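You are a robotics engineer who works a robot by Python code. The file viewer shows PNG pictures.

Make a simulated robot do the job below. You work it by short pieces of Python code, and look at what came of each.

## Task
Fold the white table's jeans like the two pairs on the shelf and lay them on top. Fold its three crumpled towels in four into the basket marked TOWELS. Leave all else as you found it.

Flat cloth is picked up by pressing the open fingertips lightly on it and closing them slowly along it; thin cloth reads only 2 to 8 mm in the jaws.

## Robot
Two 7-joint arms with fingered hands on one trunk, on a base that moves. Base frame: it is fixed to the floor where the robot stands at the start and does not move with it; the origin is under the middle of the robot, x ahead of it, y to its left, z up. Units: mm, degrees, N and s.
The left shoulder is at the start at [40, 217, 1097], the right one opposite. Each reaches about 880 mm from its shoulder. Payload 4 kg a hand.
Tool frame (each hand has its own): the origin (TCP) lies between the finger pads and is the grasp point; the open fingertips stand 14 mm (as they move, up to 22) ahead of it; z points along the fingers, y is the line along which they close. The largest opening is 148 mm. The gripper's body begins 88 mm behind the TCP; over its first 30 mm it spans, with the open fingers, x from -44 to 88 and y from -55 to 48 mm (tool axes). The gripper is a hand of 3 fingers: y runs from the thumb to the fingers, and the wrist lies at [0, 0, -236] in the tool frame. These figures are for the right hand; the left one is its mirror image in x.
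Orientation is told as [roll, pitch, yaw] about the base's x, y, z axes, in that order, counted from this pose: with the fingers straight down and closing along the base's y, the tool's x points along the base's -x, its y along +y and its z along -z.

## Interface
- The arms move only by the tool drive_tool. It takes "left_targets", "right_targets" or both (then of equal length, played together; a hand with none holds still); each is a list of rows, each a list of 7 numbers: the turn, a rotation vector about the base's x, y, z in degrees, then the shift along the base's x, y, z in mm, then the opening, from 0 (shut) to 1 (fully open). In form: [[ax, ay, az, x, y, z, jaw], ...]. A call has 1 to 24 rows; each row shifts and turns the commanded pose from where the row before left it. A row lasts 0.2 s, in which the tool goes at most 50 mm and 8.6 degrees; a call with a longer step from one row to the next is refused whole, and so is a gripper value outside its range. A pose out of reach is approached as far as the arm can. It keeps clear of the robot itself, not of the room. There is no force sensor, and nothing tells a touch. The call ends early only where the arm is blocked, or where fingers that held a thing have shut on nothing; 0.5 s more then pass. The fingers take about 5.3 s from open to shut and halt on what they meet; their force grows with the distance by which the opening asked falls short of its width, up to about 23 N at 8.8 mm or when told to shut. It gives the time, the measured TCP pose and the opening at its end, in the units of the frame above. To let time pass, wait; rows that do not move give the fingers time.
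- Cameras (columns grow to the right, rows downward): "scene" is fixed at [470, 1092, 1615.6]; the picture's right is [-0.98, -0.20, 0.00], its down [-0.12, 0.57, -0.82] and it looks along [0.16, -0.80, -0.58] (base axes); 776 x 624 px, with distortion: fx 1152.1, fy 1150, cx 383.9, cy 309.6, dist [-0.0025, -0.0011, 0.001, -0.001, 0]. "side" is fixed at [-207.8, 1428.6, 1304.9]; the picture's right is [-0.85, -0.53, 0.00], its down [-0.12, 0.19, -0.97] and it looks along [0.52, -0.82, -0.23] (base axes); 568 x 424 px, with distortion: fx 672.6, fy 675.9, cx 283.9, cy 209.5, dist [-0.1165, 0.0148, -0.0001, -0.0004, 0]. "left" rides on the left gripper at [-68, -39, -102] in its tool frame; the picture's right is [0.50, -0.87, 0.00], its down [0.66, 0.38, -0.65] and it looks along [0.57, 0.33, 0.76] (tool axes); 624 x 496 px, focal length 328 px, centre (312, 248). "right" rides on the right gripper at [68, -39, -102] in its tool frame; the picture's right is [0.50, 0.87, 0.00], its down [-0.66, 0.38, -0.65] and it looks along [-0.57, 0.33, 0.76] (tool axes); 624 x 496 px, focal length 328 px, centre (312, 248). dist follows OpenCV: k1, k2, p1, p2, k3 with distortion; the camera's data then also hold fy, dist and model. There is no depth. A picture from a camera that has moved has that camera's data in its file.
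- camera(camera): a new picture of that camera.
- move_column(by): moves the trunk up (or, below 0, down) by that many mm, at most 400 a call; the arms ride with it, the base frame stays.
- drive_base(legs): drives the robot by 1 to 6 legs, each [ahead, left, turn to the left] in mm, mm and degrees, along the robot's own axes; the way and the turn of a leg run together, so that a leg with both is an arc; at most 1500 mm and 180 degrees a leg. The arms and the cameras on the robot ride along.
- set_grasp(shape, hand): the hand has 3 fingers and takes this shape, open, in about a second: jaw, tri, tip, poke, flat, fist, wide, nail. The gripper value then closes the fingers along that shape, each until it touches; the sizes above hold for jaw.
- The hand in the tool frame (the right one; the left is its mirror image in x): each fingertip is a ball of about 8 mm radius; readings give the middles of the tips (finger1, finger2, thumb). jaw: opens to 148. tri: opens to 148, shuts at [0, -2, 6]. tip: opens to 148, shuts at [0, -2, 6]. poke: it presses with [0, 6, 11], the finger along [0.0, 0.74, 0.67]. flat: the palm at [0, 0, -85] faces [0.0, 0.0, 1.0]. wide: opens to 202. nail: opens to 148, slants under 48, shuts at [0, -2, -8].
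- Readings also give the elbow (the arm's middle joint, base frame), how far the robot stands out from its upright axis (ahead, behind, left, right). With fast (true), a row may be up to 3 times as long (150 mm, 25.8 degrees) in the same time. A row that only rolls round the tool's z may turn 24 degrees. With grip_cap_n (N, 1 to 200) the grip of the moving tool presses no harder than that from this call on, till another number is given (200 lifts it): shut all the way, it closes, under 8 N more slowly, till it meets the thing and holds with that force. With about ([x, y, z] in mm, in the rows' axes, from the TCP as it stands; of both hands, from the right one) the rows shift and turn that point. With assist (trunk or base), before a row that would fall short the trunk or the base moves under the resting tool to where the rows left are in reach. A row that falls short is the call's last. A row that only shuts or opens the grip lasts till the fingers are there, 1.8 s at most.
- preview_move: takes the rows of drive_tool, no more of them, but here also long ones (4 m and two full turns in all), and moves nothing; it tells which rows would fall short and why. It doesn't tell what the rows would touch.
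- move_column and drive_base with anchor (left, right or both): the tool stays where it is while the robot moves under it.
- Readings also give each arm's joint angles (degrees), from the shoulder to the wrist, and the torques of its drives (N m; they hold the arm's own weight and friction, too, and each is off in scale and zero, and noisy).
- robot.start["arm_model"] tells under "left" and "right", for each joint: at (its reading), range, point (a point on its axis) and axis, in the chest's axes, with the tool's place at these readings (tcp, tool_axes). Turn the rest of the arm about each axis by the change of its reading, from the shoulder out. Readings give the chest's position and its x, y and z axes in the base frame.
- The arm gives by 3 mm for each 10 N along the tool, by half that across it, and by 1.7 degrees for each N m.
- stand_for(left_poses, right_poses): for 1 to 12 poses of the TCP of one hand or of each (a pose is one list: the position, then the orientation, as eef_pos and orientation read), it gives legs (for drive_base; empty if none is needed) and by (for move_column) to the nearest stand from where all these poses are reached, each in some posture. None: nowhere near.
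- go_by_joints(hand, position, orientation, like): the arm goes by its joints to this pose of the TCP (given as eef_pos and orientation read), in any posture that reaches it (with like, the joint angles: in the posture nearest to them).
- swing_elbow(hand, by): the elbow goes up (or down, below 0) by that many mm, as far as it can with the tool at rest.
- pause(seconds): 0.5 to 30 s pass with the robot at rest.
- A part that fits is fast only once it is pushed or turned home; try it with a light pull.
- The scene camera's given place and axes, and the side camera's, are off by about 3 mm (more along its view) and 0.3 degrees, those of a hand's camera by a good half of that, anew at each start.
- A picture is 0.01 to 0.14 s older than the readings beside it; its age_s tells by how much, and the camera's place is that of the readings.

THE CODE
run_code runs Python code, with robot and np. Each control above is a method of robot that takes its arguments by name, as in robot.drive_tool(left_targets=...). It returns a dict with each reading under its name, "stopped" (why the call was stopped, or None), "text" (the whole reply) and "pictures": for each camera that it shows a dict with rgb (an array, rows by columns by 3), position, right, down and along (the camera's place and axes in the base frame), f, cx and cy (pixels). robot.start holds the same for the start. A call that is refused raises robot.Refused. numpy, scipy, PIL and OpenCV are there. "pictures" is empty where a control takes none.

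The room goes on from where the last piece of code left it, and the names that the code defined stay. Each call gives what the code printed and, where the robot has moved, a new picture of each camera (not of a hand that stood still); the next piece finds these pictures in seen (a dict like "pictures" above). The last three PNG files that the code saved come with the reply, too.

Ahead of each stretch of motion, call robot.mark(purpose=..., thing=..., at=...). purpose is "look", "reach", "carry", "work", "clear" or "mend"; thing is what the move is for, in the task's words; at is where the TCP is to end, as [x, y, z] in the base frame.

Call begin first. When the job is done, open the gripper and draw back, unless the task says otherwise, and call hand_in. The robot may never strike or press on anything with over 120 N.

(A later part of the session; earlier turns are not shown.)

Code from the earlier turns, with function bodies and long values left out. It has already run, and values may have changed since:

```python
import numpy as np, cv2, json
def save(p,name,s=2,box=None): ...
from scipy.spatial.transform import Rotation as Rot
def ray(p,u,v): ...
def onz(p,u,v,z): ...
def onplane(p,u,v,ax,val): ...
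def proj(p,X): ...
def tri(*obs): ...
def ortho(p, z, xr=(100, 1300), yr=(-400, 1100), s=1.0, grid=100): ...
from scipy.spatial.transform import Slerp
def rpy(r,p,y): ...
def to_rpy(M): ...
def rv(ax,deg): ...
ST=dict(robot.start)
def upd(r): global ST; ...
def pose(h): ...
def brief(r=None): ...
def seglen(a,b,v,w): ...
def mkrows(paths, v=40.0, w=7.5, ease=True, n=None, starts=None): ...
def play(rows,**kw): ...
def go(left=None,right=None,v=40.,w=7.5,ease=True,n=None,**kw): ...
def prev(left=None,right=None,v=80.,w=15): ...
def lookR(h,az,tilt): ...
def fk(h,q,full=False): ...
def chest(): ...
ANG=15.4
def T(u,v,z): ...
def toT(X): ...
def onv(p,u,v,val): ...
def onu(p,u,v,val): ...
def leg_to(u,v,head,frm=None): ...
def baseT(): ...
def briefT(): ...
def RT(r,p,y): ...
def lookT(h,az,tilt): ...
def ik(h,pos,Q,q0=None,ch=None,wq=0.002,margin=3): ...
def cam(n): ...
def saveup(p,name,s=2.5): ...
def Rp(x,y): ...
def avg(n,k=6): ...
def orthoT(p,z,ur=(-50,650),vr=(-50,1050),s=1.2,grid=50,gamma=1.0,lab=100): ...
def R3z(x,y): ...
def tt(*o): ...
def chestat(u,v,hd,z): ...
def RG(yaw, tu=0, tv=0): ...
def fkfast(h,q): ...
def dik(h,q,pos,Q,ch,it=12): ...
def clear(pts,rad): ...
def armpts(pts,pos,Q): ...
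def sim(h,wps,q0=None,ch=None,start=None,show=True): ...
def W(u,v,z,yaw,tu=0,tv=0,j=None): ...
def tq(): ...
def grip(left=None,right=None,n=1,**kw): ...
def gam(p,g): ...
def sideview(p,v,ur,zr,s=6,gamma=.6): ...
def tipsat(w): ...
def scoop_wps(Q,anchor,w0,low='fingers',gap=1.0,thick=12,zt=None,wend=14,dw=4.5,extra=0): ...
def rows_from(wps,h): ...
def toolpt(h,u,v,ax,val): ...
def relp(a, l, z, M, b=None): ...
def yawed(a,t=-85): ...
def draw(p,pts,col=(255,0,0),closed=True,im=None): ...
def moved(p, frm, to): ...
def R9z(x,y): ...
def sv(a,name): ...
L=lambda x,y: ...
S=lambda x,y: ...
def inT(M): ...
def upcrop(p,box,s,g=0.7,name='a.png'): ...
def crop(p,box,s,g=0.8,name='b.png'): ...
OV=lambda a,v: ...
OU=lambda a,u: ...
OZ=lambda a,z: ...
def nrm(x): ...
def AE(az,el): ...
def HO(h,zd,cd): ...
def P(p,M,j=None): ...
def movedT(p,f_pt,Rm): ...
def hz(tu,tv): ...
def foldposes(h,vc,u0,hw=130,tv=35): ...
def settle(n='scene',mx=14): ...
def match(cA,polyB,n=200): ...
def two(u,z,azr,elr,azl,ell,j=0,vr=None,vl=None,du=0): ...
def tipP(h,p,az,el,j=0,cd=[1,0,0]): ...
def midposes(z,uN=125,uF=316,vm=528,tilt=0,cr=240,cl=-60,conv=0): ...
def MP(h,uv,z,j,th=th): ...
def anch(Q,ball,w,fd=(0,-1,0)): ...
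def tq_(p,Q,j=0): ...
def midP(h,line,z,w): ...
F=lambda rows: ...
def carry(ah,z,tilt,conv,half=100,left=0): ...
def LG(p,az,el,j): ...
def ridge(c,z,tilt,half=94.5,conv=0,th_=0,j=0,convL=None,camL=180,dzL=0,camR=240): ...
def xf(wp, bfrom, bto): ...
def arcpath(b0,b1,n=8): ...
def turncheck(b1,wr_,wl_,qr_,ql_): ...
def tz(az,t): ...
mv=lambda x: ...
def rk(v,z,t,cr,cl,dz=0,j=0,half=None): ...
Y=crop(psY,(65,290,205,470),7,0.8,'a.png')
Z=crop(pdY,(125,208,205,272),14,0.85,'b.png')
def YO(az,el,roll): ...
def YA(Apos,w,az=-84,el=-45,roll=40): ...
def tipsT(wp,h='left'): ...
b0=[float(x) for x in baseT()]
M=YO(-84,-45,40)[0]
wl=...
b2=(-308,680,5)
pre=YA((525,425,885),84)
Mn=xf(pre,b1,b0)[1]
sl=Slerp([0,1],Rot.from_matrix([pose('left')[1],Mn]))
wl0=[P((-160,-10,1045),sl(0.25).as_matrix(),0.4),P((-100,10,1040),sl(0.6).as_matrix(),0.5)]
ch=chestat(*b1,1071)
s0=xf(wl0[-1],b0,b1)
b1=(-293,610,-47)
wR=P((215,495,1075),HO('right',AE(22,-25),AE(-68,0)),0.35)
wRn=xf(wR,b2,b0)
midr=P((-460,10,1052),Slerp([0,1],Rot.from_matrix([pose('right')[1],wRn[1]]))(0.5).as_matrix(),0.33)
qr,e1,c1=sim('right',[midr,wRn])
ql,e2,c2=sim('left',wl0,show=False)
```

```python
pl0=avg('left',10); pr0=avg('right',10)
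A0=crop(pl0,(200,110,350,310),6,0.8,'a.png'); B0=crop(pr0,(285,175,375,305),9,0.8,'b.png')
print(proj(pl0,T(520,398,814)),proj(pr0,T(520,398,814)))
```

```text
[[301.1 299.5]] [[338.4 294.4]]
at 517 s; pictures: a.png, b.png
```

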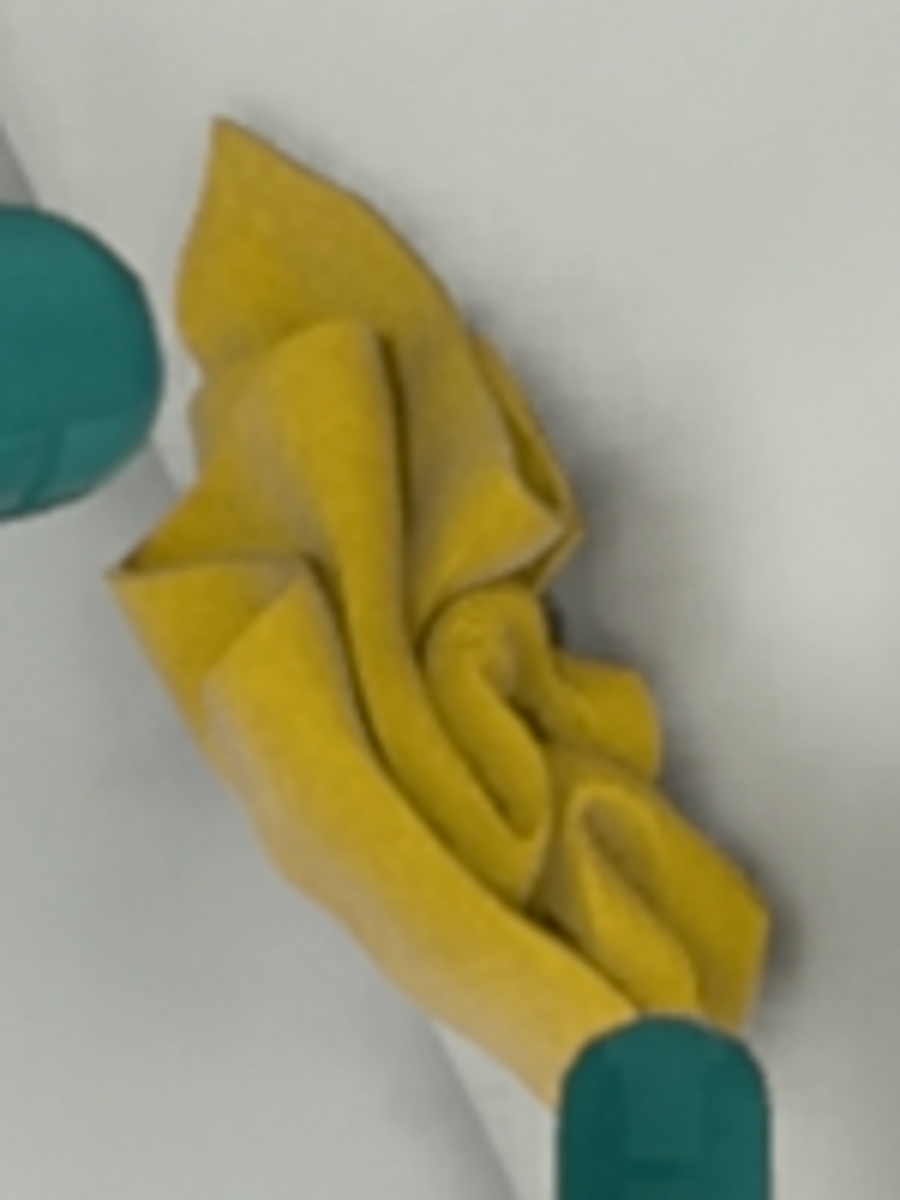

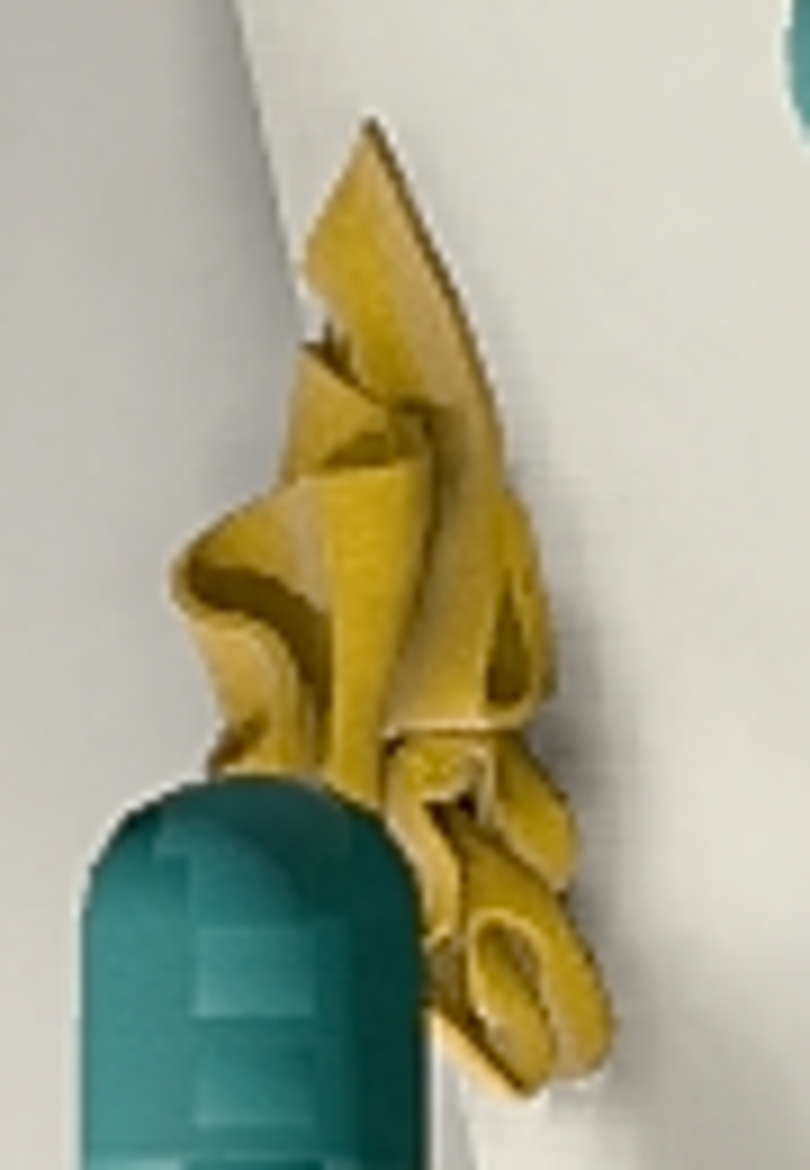

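```python
print('far corner',tt(A0(217,119),B0(370,120),Y(600,83)))
pre=YA((533,410,862),84)
mid=P((400,405,965),Slerp([0,1],Rot.from_matrix([pose('left')[1],pre[1]]))(0.7).as_matrix(),0.55)
ql,e2,c2=sim('left',[mid,pre]); sim('left',[mid,pre,YA((538,380,814),84)],show=False); print(tipsT(pre))
if e2<3 and c2[0]>30:
    r=go(left=[mid,pre],v=26,w=6); briefT()
    pl1=avg('left',6); A1=crop(pl1,(110,60,510,380),3,0.8,'a.png')
    print(proj(pl1,T(520,398,814)),proj(pl1,T(524,400,803)))
```

```text
far corner (array([494.7, 119.5, 803.9]), [2.6, 1.8, 2.6])
   left [400. 405. 965.] q [ 110.   63. -109.   87.  125.  -53.   63.] err 0.0 elb [ 240.  816. 1130.] (170, 'wall')
   left [497. 388. 889.] q [ 91.  48. -99.  45. 149. -64.  33.] err 0.2 elb [ 254.  718. 1075.] (61, 'wall')
[[510. 350. 920.]
 [533. 410. 862.]
 [449. 391. 873.]
 [433. 418. 997.]]
left T [496.7 387.4 888.6] rpyT [  18.7  -41.8 -111.2] open 84.2 elbowT [ 256.3  727.  1072. ] q [90.8, 49.8, -95.4, 48.1, 145.3, -63.9, 34.9]
right T [-108.9   86.1 1075.5] rpyT [-61.9 -27.   47.3] open 50.6 elbowT [-548.4   87.8 1106. ] q [99.8, 68.8, -74.7, 140.7, -147.7, 80.0, 70.9]
baseT [-294.6  604.6  -45.6] chest z 1070.5 t 519.9 stopped None
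[[359.6 253.2]] [[363.5 256.7]]
at 520 s; pictures: scene, left, side, a.png
```

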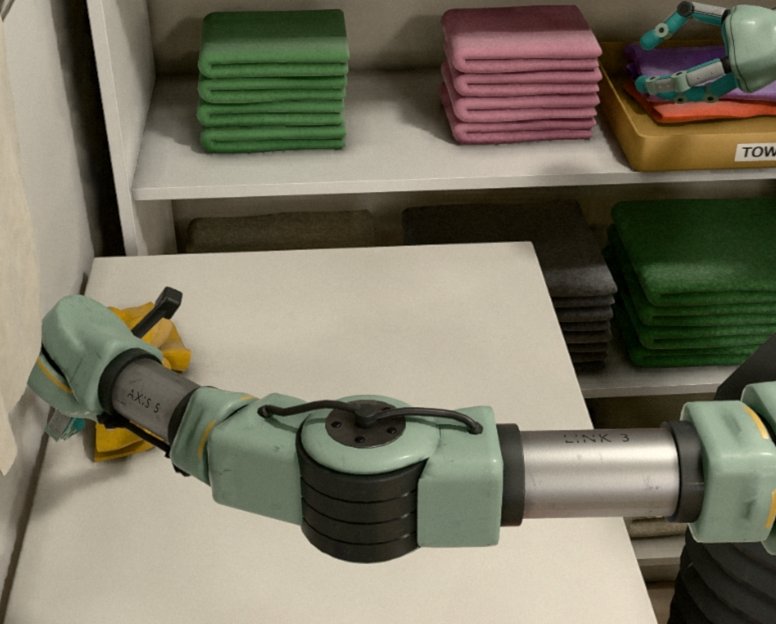

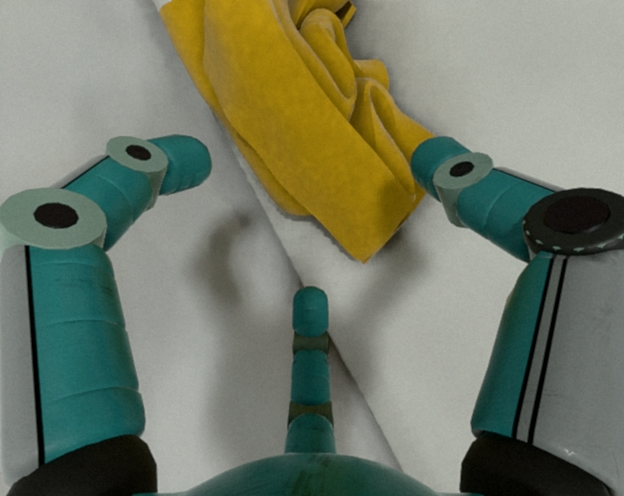

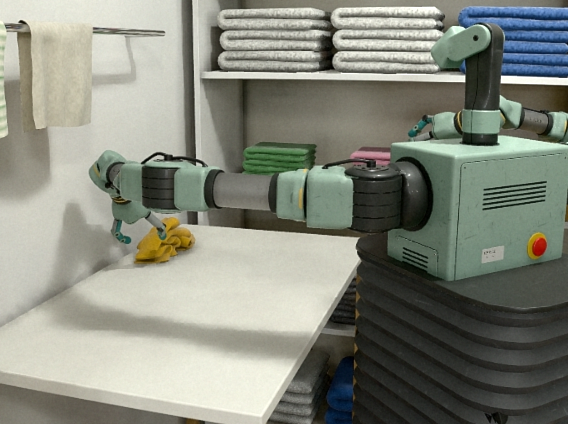

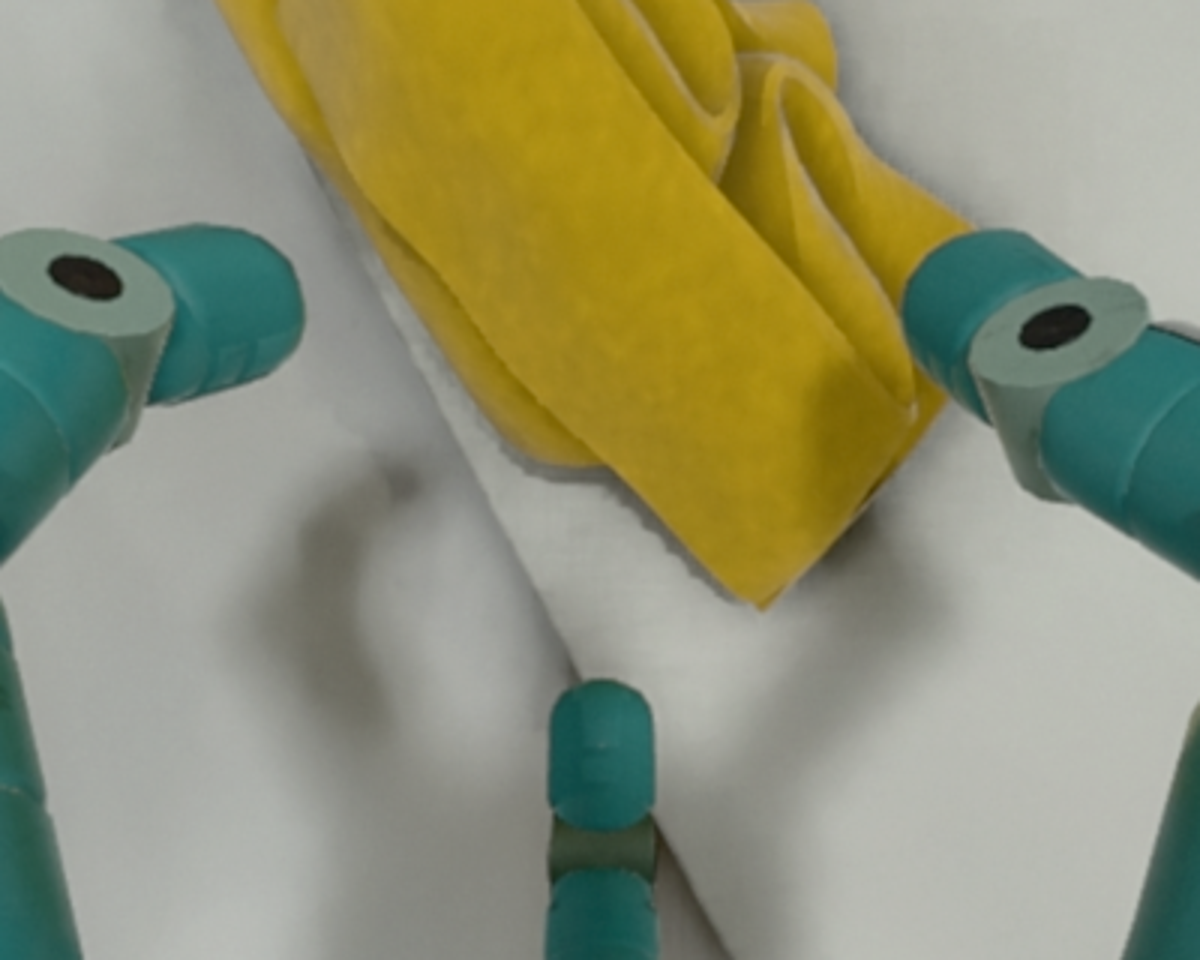

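```python
print('corner',tt(Y(232,1130),A1(762,608)),tt(Y(232,1130),Z(152,708),A1(762,608)),tt(Z(152,708),A1(762,608)))
print('topfold',tt(Y(563,1030),A1(912,410)),tt(A0(0,0),A0(1,1)) if False else '')
Bf=A1
for c in [(226,1050),(224,950),(225,850),(232,700)]: print('edge',c,match(Y(*c),[(762,608),(690,540),(610,465),(530,392),(450,295),(380,210)]))
print('lobe',tt(Y(95,845),A1(535,458)), 'loop',tt(Y(678,703),A1(785,62)),tt(A0(600,790),A1(785,62)))
print(ST['left_fingertips'])
p,Q=pose('left'); print([toT(p+Q@np.array(t)) for t in ST['left_fingertips']])
print([ (OZ(A1(762,608),z)).tolist() for z in (805,815,825)])
```

```text
corner (array([517.1, 404.6, 820.9]), [0.3, 0.3]) (array([518.3, 403.2, 816.8]), [2.2, 1.9, 1.4]) (array([519.1, 403.8, 815.2]), [1.0, 1.0])
topfold (array([471.7, 389.2, 823.9]), [1.2, 1.2]) 
edge (226, 1050) (array([518.5, 393.7, 826.6]), [0.0, 0.0])
edge (224, 950) (array([519.2, 380.9, 834.7]), [0.1, 0.1])
edge (225, 850) (array([519.6, 368.2, 843.2]), [0.0, 0.0])
edge (232, 700) (array([519. , 350.6, 857.3]), [0.1, 0.1])
lobe (array([541.2, 354.2, 832.5]), [1.4, 1.4]) loop (array([457.1, 332.9, 838.9]), [0.1, 0.1]) (array([458.2, 327.8, 827.4]), [1.2, 1.2])
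[[-43.0, 24.7, 6.0], [42.5, 25.5, 6.5], [-0.4, -50.1, 5.9]]
[array([509.3, 349.8, 918.9]), array([533.1, 408.7, 861.8]), array([448.9, 390.1, 872.7])]
[[525.0, 403.0, 805.0], [520.0, 404.0, 815.0], [516.0, 405.0, 825.0]]
at 520 s; pictures: none, as the robot has not moved
```

```python
c0=np.array([-68,-39,-102.]); Rr_=np.array([0.5,-0.866,0]); Dd=np.array([0.657,0.379,-0.651]); Al=np.array([0.565,0.326,0.758])
def fj(px,rad,off):
    d=Al+Rr_*(px[0]-312)/328+Dd*(px[1]-248)/328
    n=np.array([-rad[1],rad[0],0]); n=n if n@c0>0 else -n
    t=(off-n@c0)/(n@d); X=c0+t*d
    return np.round([X@np.array(rad),X[2]],1)
rad=[-0.866,0.5,0]
for w,pts in [(84,[(188,163),(136,153),(55,215)]),(65,[(212,172),(163,162),(77,217)]),(47,[(233,184),(188,171),(100,220)]),(0,[(295,212),(266,204),(197,243)])]:
    print(w,fj(pts[0],rad,0),fj(pts[1],rad,8.5),fj(pts[2],rad,10))
```

```text
84 [50.9  5.6] [ 62.3 -14.7] [ 64.7 -48.6]
65 [42.5  7. ] [ 55.3 -13.2] [ 61.5 -47. ]
47 [34.1  5.7] [ 48.3 -12. ] [ 57.8 -45.5]
0 [8.1 6.4] [ 22.7 -10.4] [ 38.1 -41.2]
at 520 s; pictures: none, as the robot has not moved
```

```python
def fingerT(wp,which=1):
    w=wp[2]*148; r_=8+w/2
    dj=np.interp(w,[0,47,65,84],[14.5,14.5,13.5,12]); dz=np.interp(w,[0,47,65,84],[-10.5,-12,-13,-15]); mj=np.interp(w,[0,47,65,84],[38,58,61.5,65]); mz=np.interp(w,[0,84],[-41,-49])
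    rad=np.array([(-.866,.5,0),(.866,.5,0),(0,-1,0)][which])
    return np.round([toT(wp[0]+wp[1]@(rad*a+[0,0,z])) for a,z in [(r_,6),(r_+dj,dz),(mj,mz)]])
kw=dict(az=-85,el=-34,roll=55)
wl=[YA((534,384,834),84,az=-85,el=-37,roll=51),YA((533,375,814),84,**kw),YA((513,375,814),84,**kw),YA((507,381,821),84,**kw),YA((504,388,829),84,**kw)]
ql,e2,c2=sim('left',wl)
for w_ in wl: print(tipsT(w_)[[0,2]].tolist(),fingerT(w_).tolist())
prev(left=wl)['text'][:0]
```

```text
left [504. 363. 869.] q [ 83.  45. -90.  38. 154. -61.  32.] err 0.0 elb [ 253.  699. 1040.] (52, 'wall')
   left [506. 355. 851.] q [ 80.  43. -87.  34. 158. -60.  30.] err 0.1 elb [ 250.  689. 1023.] (51, 'wall')
   left [486. 355. 851.] q [ 80.  48. -90.  47. 154. -52.  33.] err 0.0 elb [ 253.  721. 1028.] (71, 'wall')
   left [480. 361. 858.] q [ 81.  51. -91.  52. 152. -50.  35.] err 0.0 elb [ 254.  735. 1034.] (77, 'wall')
   left [477. 368. 866.] q [ 83.  53. -91.  55. 151. -49.  36.] err 0.0 elb [ 254.  746. 1039.] (80, 'wall')
[[525.0, 332.0, 902.0], [455.0, 358.0, 859.0]] [[534.0, 384.0, 834.0], [540.0, 407.0, 839.0], [539.0, 436.0, 858.0]]
[[530.0, 326.0, 886.0], [457.0, 348.0, 844.0]] [[533.0, 375.0, 814.0], [538.0, 398.0, 818.0], [537.0, 428.0, 835.0]]
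[[510.0, 326.0, 886.0], [437.0, 348.0, 844.0]] [[513.0, 375.0, 814.0], [518.0, 398.0, 818.0], [517.0, 428.0, 835.0]]
[[504.0, 332.0, 893.0], [431.0, 354.0, 851.0]] [[507.0, 381.0, 821.0], [512.0, 404.0, 825.0], [511.0, 434.0, 842.0]]
[[501.0, 339.0, 901.0], [428.0, 361.0, 859.0]] [[504.0, 388.0, 829.0], [509.0, 411.0, 833.0], [508.0, 441.0, 850.0]]
every row is in reach
left fingertips at the last pose, as now bent (base frame): [[933.0, 228.0, 901.0], [923.0, 276.0, 830.0], [857.0, 229.0, 860.0]]
at 520 s; pictures: scene, side
```

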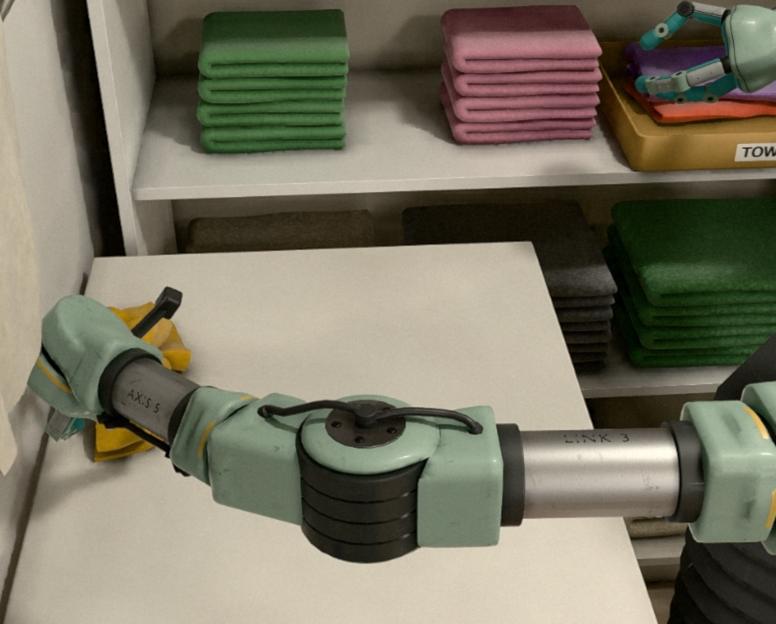

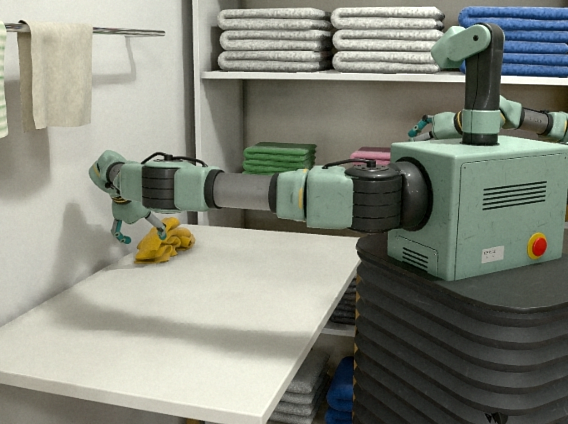

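```python
kw=dict(az=-84,el=-30,roll=58)
wl=[YA((534,384,834),84,az=-84,el=-35,roll=53),YA((533,372,814),84,**kw),YA((513,372,814),84,**kw),YA((508,377,822),84,**kw),YA((505,384,831),84,**kw)]
ql,e2,c2=sim('left',wl); print(fingerT(wl[2]).tolist(),tipsT(wl[1]).tolist())
if e2<2 and c2[0]>30:
    r=go(left=wl,v=8,w=3); briefT()
    pl2=avg('left',5); A2=crop(pl2,(130,60,510,380),3,0.8,'a.png')
    pd=avg('side',6); B2=crop(pd,(105,195,215,280),10,0.85,'b.png')
```

```text
left [506. 363. 870.] q [ 83.  46. -89.  40. 155. -58.  33.] err 0.0 elb [ 253.  707. 1037.] (54, 'wall')
   left [508. 353. 854.] q [ 78.  45. -84.  36. 160. -57.  29.] err 0.0 elb [ 250.  697. 1015.] (53, 'wall')
   left [488. 353. 854.] q [ 78.  49. -87.  49. 156. -49.  32.] err 0.0 elb [ 252.  728. 1019.] (70, 'table')
   left [483. 358. 862.] q [ 79.  51. -88.  53. 155. -47.  33.] err 0.0 elb [ 253.  741. 1025.] (78, 'wall')
   left [480. 365. 871.] q [ 80.  53. -89.  56. 154. -46.  35.] err 0.0 elb [ 253.  752. 1031.] (81, 'wall')
[[513.0, 372.0, 814.0], [517.0, 396.0, 816.0], [515.0, 427.0, 830.0]] [[535.0, 329.0, 889.0], [533.0, 372.0, 814.0], [459.0, 344.0, 849.0], [461.0, 404.0, 962.0]]
left T [481.2 365.3 871.1] rpyT [  3.8 -59.8 -88. ] open 84.2 elbowT [ 248.   757.3 1001. ] q [70.3, 53.0, -66.8, 57.7, 135.4, -52.4, 46.3]
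right T [-109.2   86.5 1075.8] rpyT [-61.9 -27.   47.3] open 50.6 elbowT [-548.4   87.8 1106. ] q [99.8, 68.8, -74.7, 140.6, -147.7, 79.9, 70.9]
baseT [-294.6  604.6  -45.6] chest z 1070.4 t 523.3 stopped None
at 523 s; pictures: scene, left, side, a.png, b.png
```

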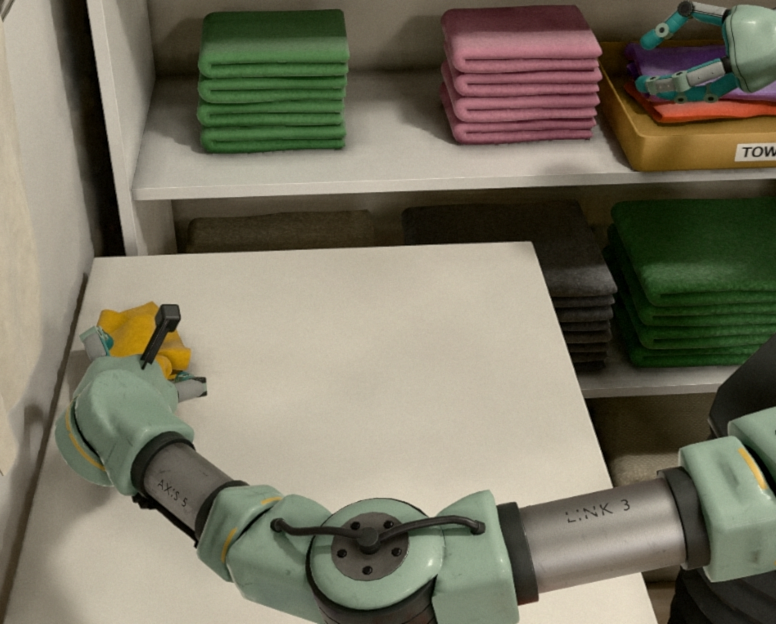

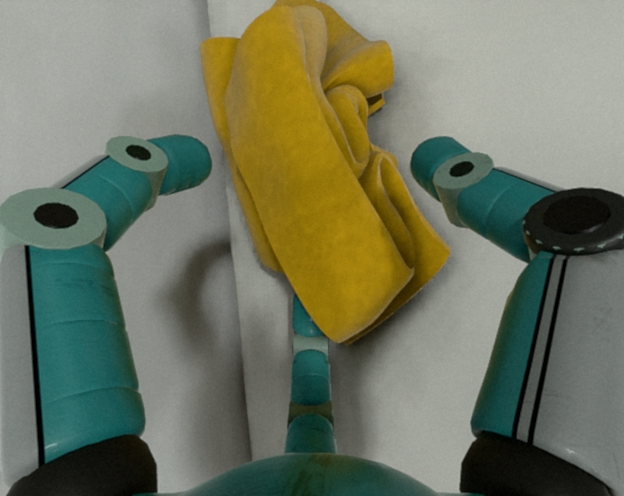

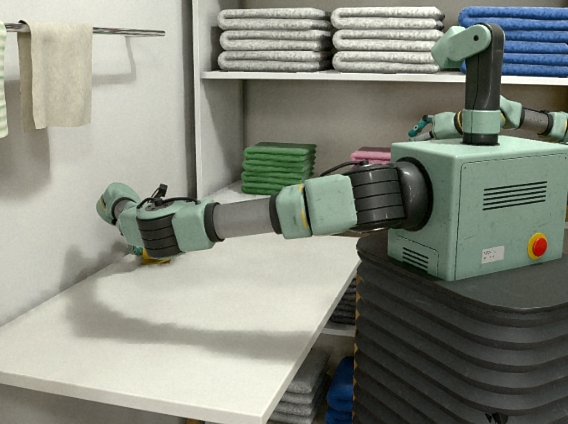

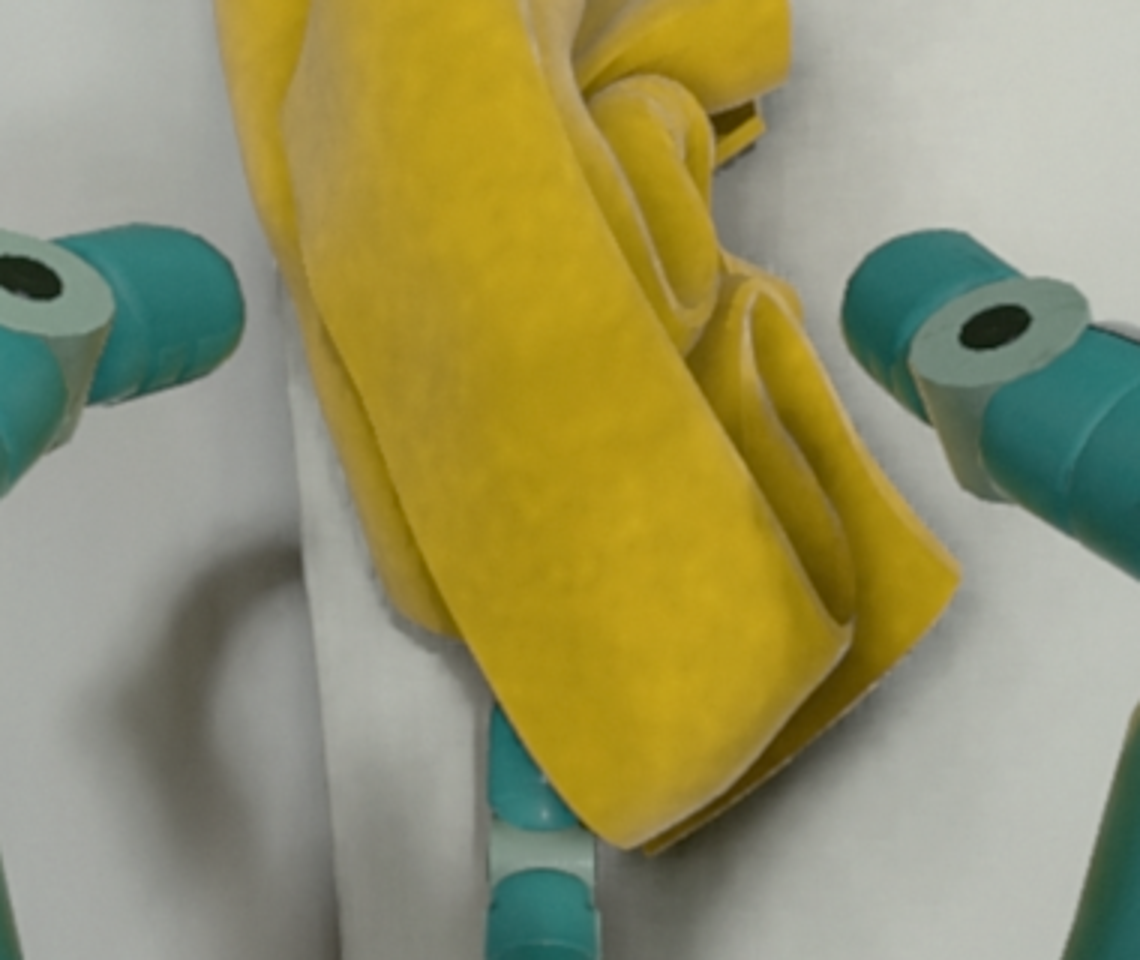

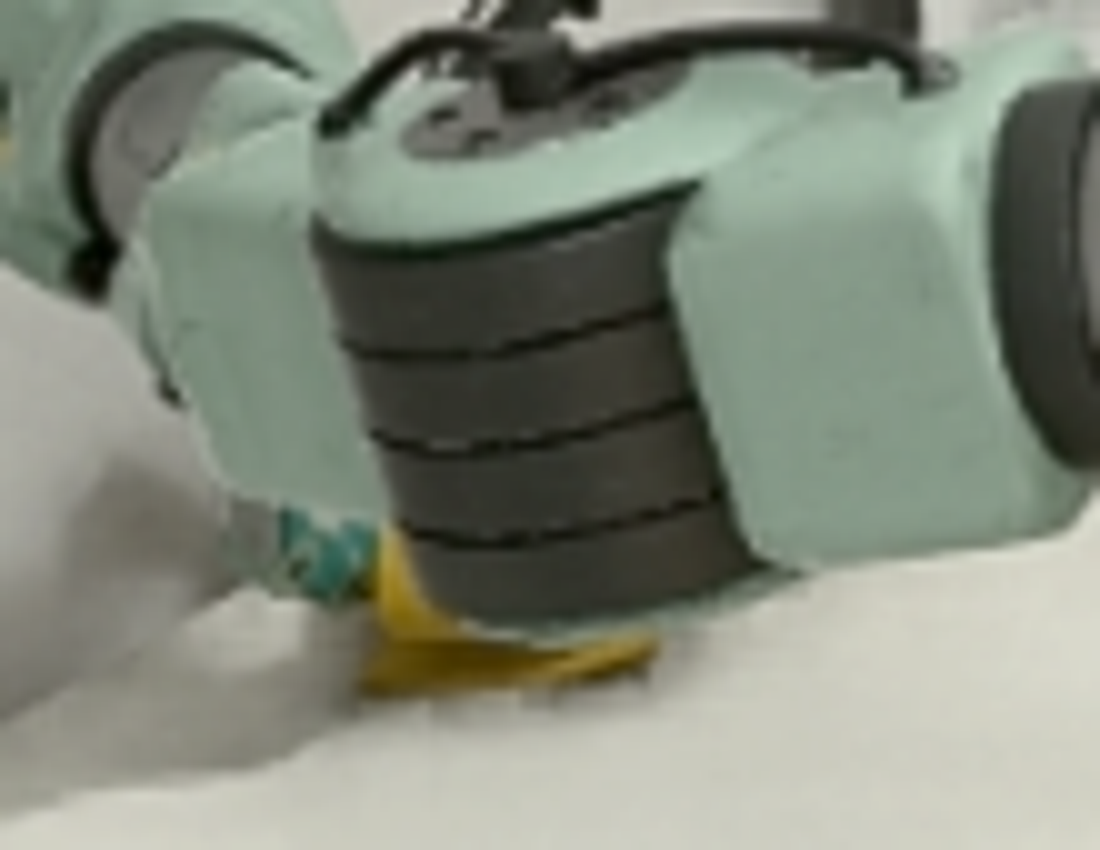

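```python
print('low',tt(A2(652,853),B2(366,685)),OZ(A2(652,853),803))
print('corner',tt(A2(622,848),B2(388,632)),[OZ(A2(622,848),z).tolist() for z in (815,820,825,830)])
print('fold',[OZ(A2(850,635),z).tolist() for z in (815,820,825,830)])
for a in [(560,790),(513,727),(460,635),(400,505)]: print(a,[OZ(A2(*a),z).tolist() for z in (835,842,850,860)])
print(fingerT((pose('left')[0],pose('left')[1],84/148)).tolist(),toT(pl2['position']))
```

```text
low (array([501.8, 407.9, 805.5]), [1.2, 1.2]) [504. 408. 803.]
corner (array([498.9, 405.9, 819.5]), [3.8, 3.8]) [[505.0, 407.0, 815.0], [502.0, 407.0, 820.0], [500.0, 407.0, 825.0], [498.0, 408.0, 830.0]]
fold [[457.0, 381.0, 815.0], [457.0, 383.0, 820.0], [456.0, 384.0, 825.0], [455.0, 385.0, 830.0]]
(560, 790) [[505.0, 397.0, 835.0], [501.0, 398.0, 842.0], [497.0, 399.0, 850.0], [493.0, 401.0, 860.0]]
(513, 727) [[511.0, 385.0, 835.0], [508.0, 387.0, 842.0], [503.0, 389.0, 850.0], [498.0, 391.0, 860.0]]
(460, 635) [[519.0, 367.0, 835.0], [515.0, 370.0, 842.0], [510.0, 372.0, 850.0], [504.0, 376.0, 860.0]]
(400, 505) [[527.0, 339.0, 835.0], [523.0, 343.0, 842.0], [518.0, 347.0, 850.0], [511.0, 352.0, 860.0]]
[[506.0, 384.0, 831.0], [510.0, 408.0, 833.0], [508.0, 439.0, 848.0]] [434.6 416.5 979.5]
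at 523 s; pictures: none, as the robot has not moved
```

```python
wl=[YA((504,381,841),76,az=-85,el=-21,roll=66),YA((500,382,855),66,az=-86,el=-14,roll=73)]
ql,e2,c2=sim('left',wl); print(fingerT(wl[-1]).tolist(),tipsT(wl[-1]).tolist())
if e2<2 and c2[0]>25:
    robot.mark(purpose='work',thing='corner of the yellow towel',at=list(wl[-1][0]))
    r=go(left=wl,v=6,w=3.5); briefT()
    pl3=avg('left',5); A3=crop(pl3,(130,60,510,380),3,0.8,'a.png')
    pd=avg('side',6); B3=crop(pd,(105,195,215,280),10,0.85,'b.png'); ps=avg('scene',4); C3=crop(ps,(65,290,225,470),6,0.8,'c.png')
```

```text
left [486. 370. 882.] q [ 65.  52. -59.  52. 147. -54.  40.] err 0.0 elb [243. 756. 981.] (73, 'wall')
   left [488. 378. 894.] q [ 61.  51. -54.  50. 156. -56.  39.] err 0.0 elb [240. 759. 969.] (68, 'wall')
[[500.0, 382.0, 855.0], [502.0, 404.0, 847.0], [502.0, 439.0, 849.0]] [[517.0, 366.0, 922.0], [500.0, 382.0, 855.0], [449.0, 367.0, 902.0], [460.0, 457.0, 992.0]]
left T [487.7 378.  893.7] rpyT [-42.4 -70.9 -42.2] open 65.3 elbowT [235.8 761.7 956. ] q [57.3, 50.7, -44.0, 52.5, 147.5, -58.1, 43.8]
right T [-109.1   86.6 1075.8] rpyT [-61.9 -27.   47.3] open 50.6 elbowT [-548.4   87.8 1106. ] q [99.8, 68.8, -74.7, 140.6, -147.7, 79.9, 70.9]
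baseT [-294.6  604.6  -45.6] chest z 1070.5 t 525.5 stopped None
at 525 s; pictures: scene, left, side, a.png, b.png, c.png
```

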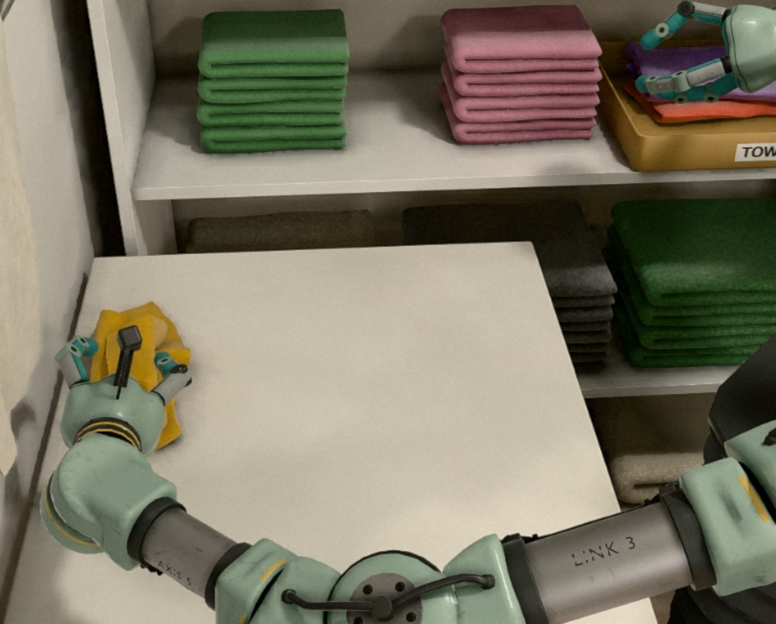

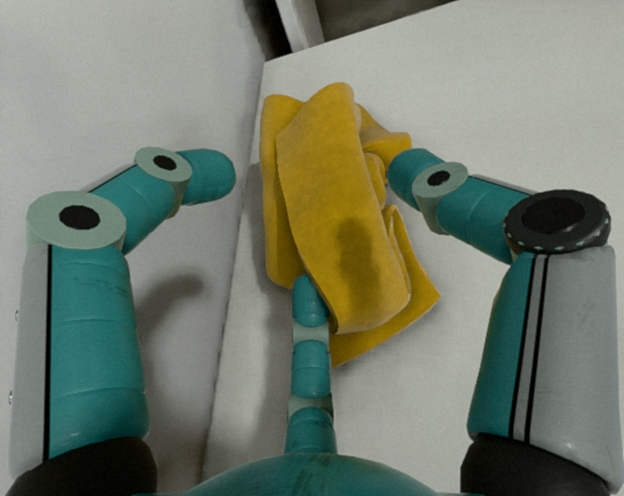

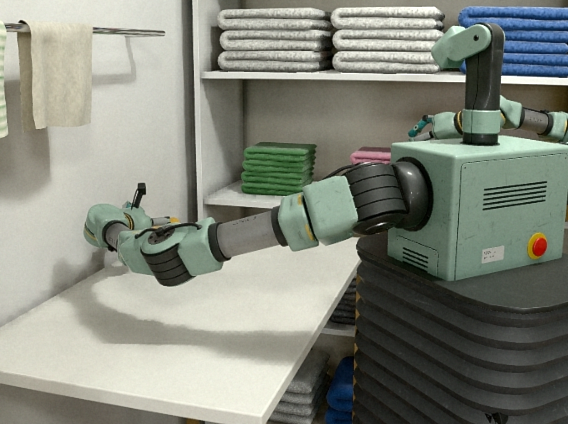

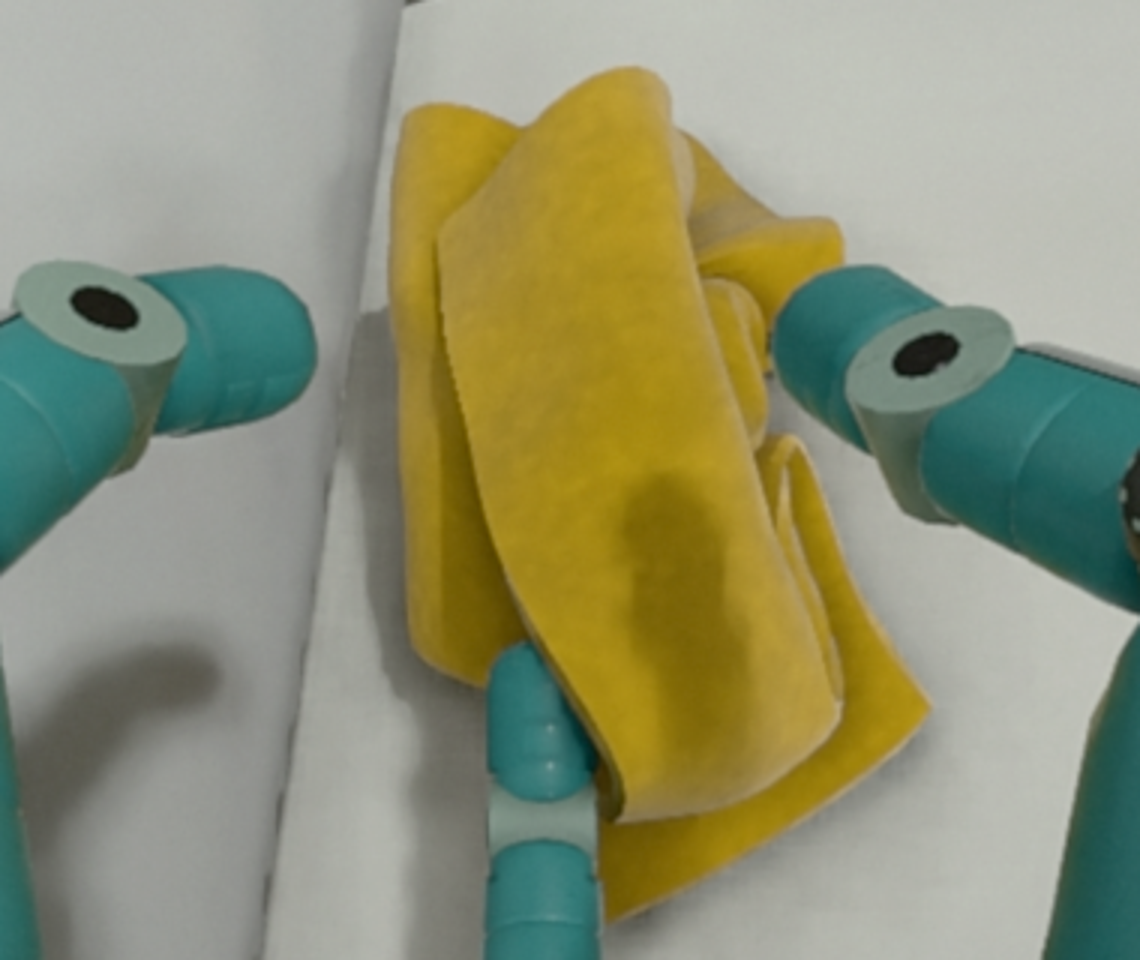

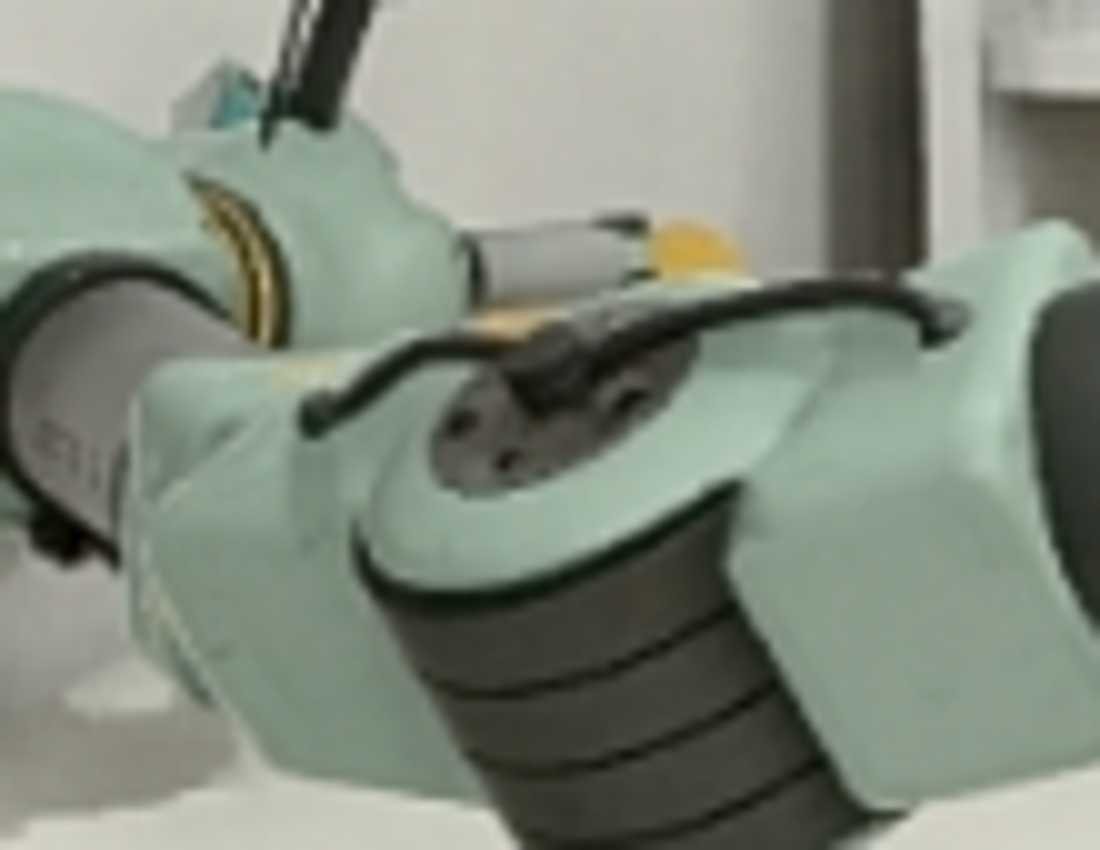

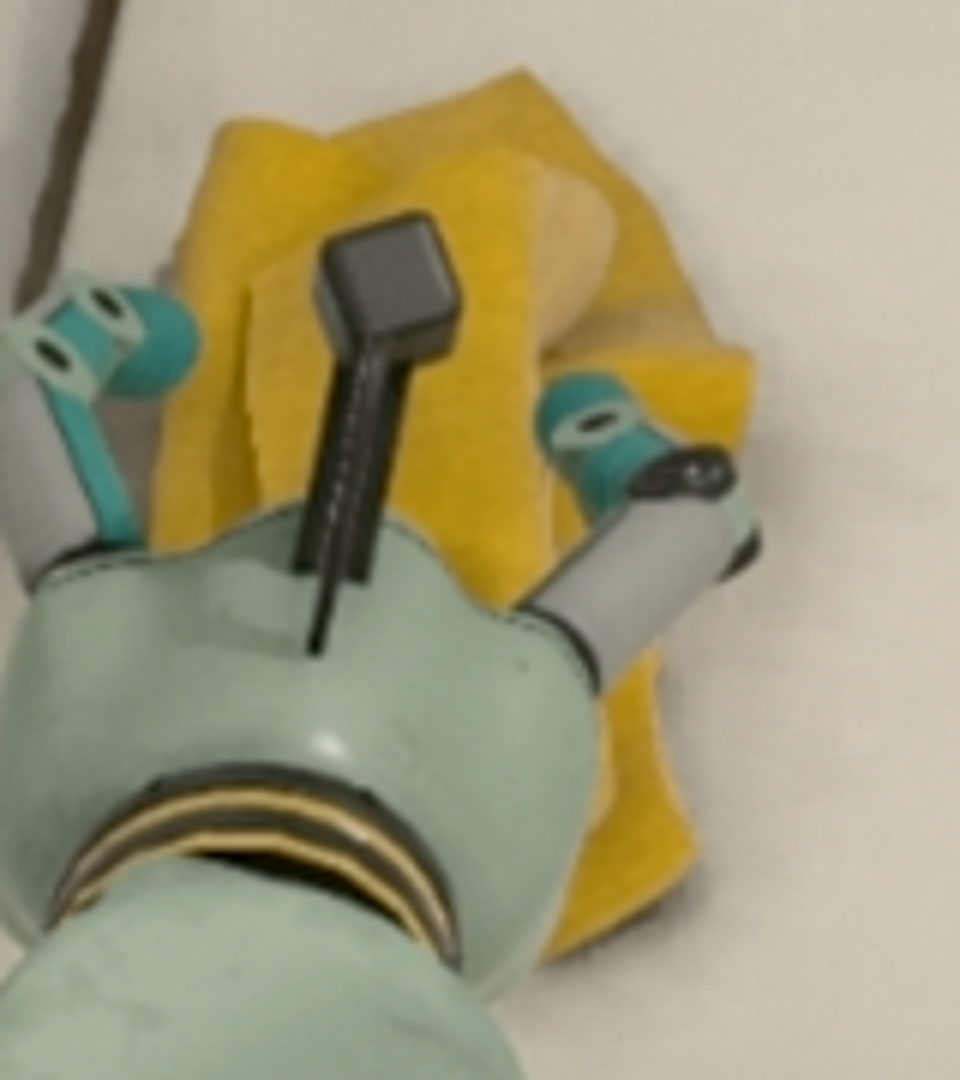

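```python
wl=[YA((494,381,850),54,az=-88,el=-12,roll=76),YA((487,381,847),42,az=-90,el=-10,roll=79)]
ql,e2,c2=sim('left',wl); print(fingerT(wl[-1]).tolist(),tipsT(wl[-1]).tolist())
if e2<2 and c2[0]>25:
    r=go(left=wl,v=4,w=3,n=5); briefT()
    pl3=avg('left',5); A3=crop(pl3,(130,60,510,380),3,0.8,'a.png')
```

```text
left [486. 380. 884.] q [ 57.  48. -42.  46. 152. -64.  42.] err 0.1 elb [234. 746. 949.] (62, 'wall')
   left [481. 382. 876.] q [ 56.  46. -41.  41. 156. -69.  41.] err 0.0 elb [232. 738. 943.] (53, 'table')
[[487.0, 381.0, 847.0], [490.0, 401.0, 836.0], [492.0, 436.0, 830.0]] [[503.0, 373.0, 894.0], [487.0, 381.0, 847.0], [454.0, 374.0, 884.0], [467.0, 469.0, 970.0]]
left T [481.5 381.2 876.7] rpyT [-61.4 -68.7 -27. ] open 42.2 elbowT [228.7 739.8 932. ] q [53.5, 45.3, -31.5, 44.4, 148.2, -70.1, 45.7]
right T [-109.2   86.4 1075.7] rpyT [-61.9 -27.   47.3] open 50.6 elbowT [-548.4   87.8 1106. ] q [99.9, 68.8, -74.7, 140.6, -147.6, 80.0, 70.8]
baseT [-294.6  604.6  -45.6] chest z 1069.7 t 527.7 stopped None
at 528 s; pictures: scene, left, side, a.png
```

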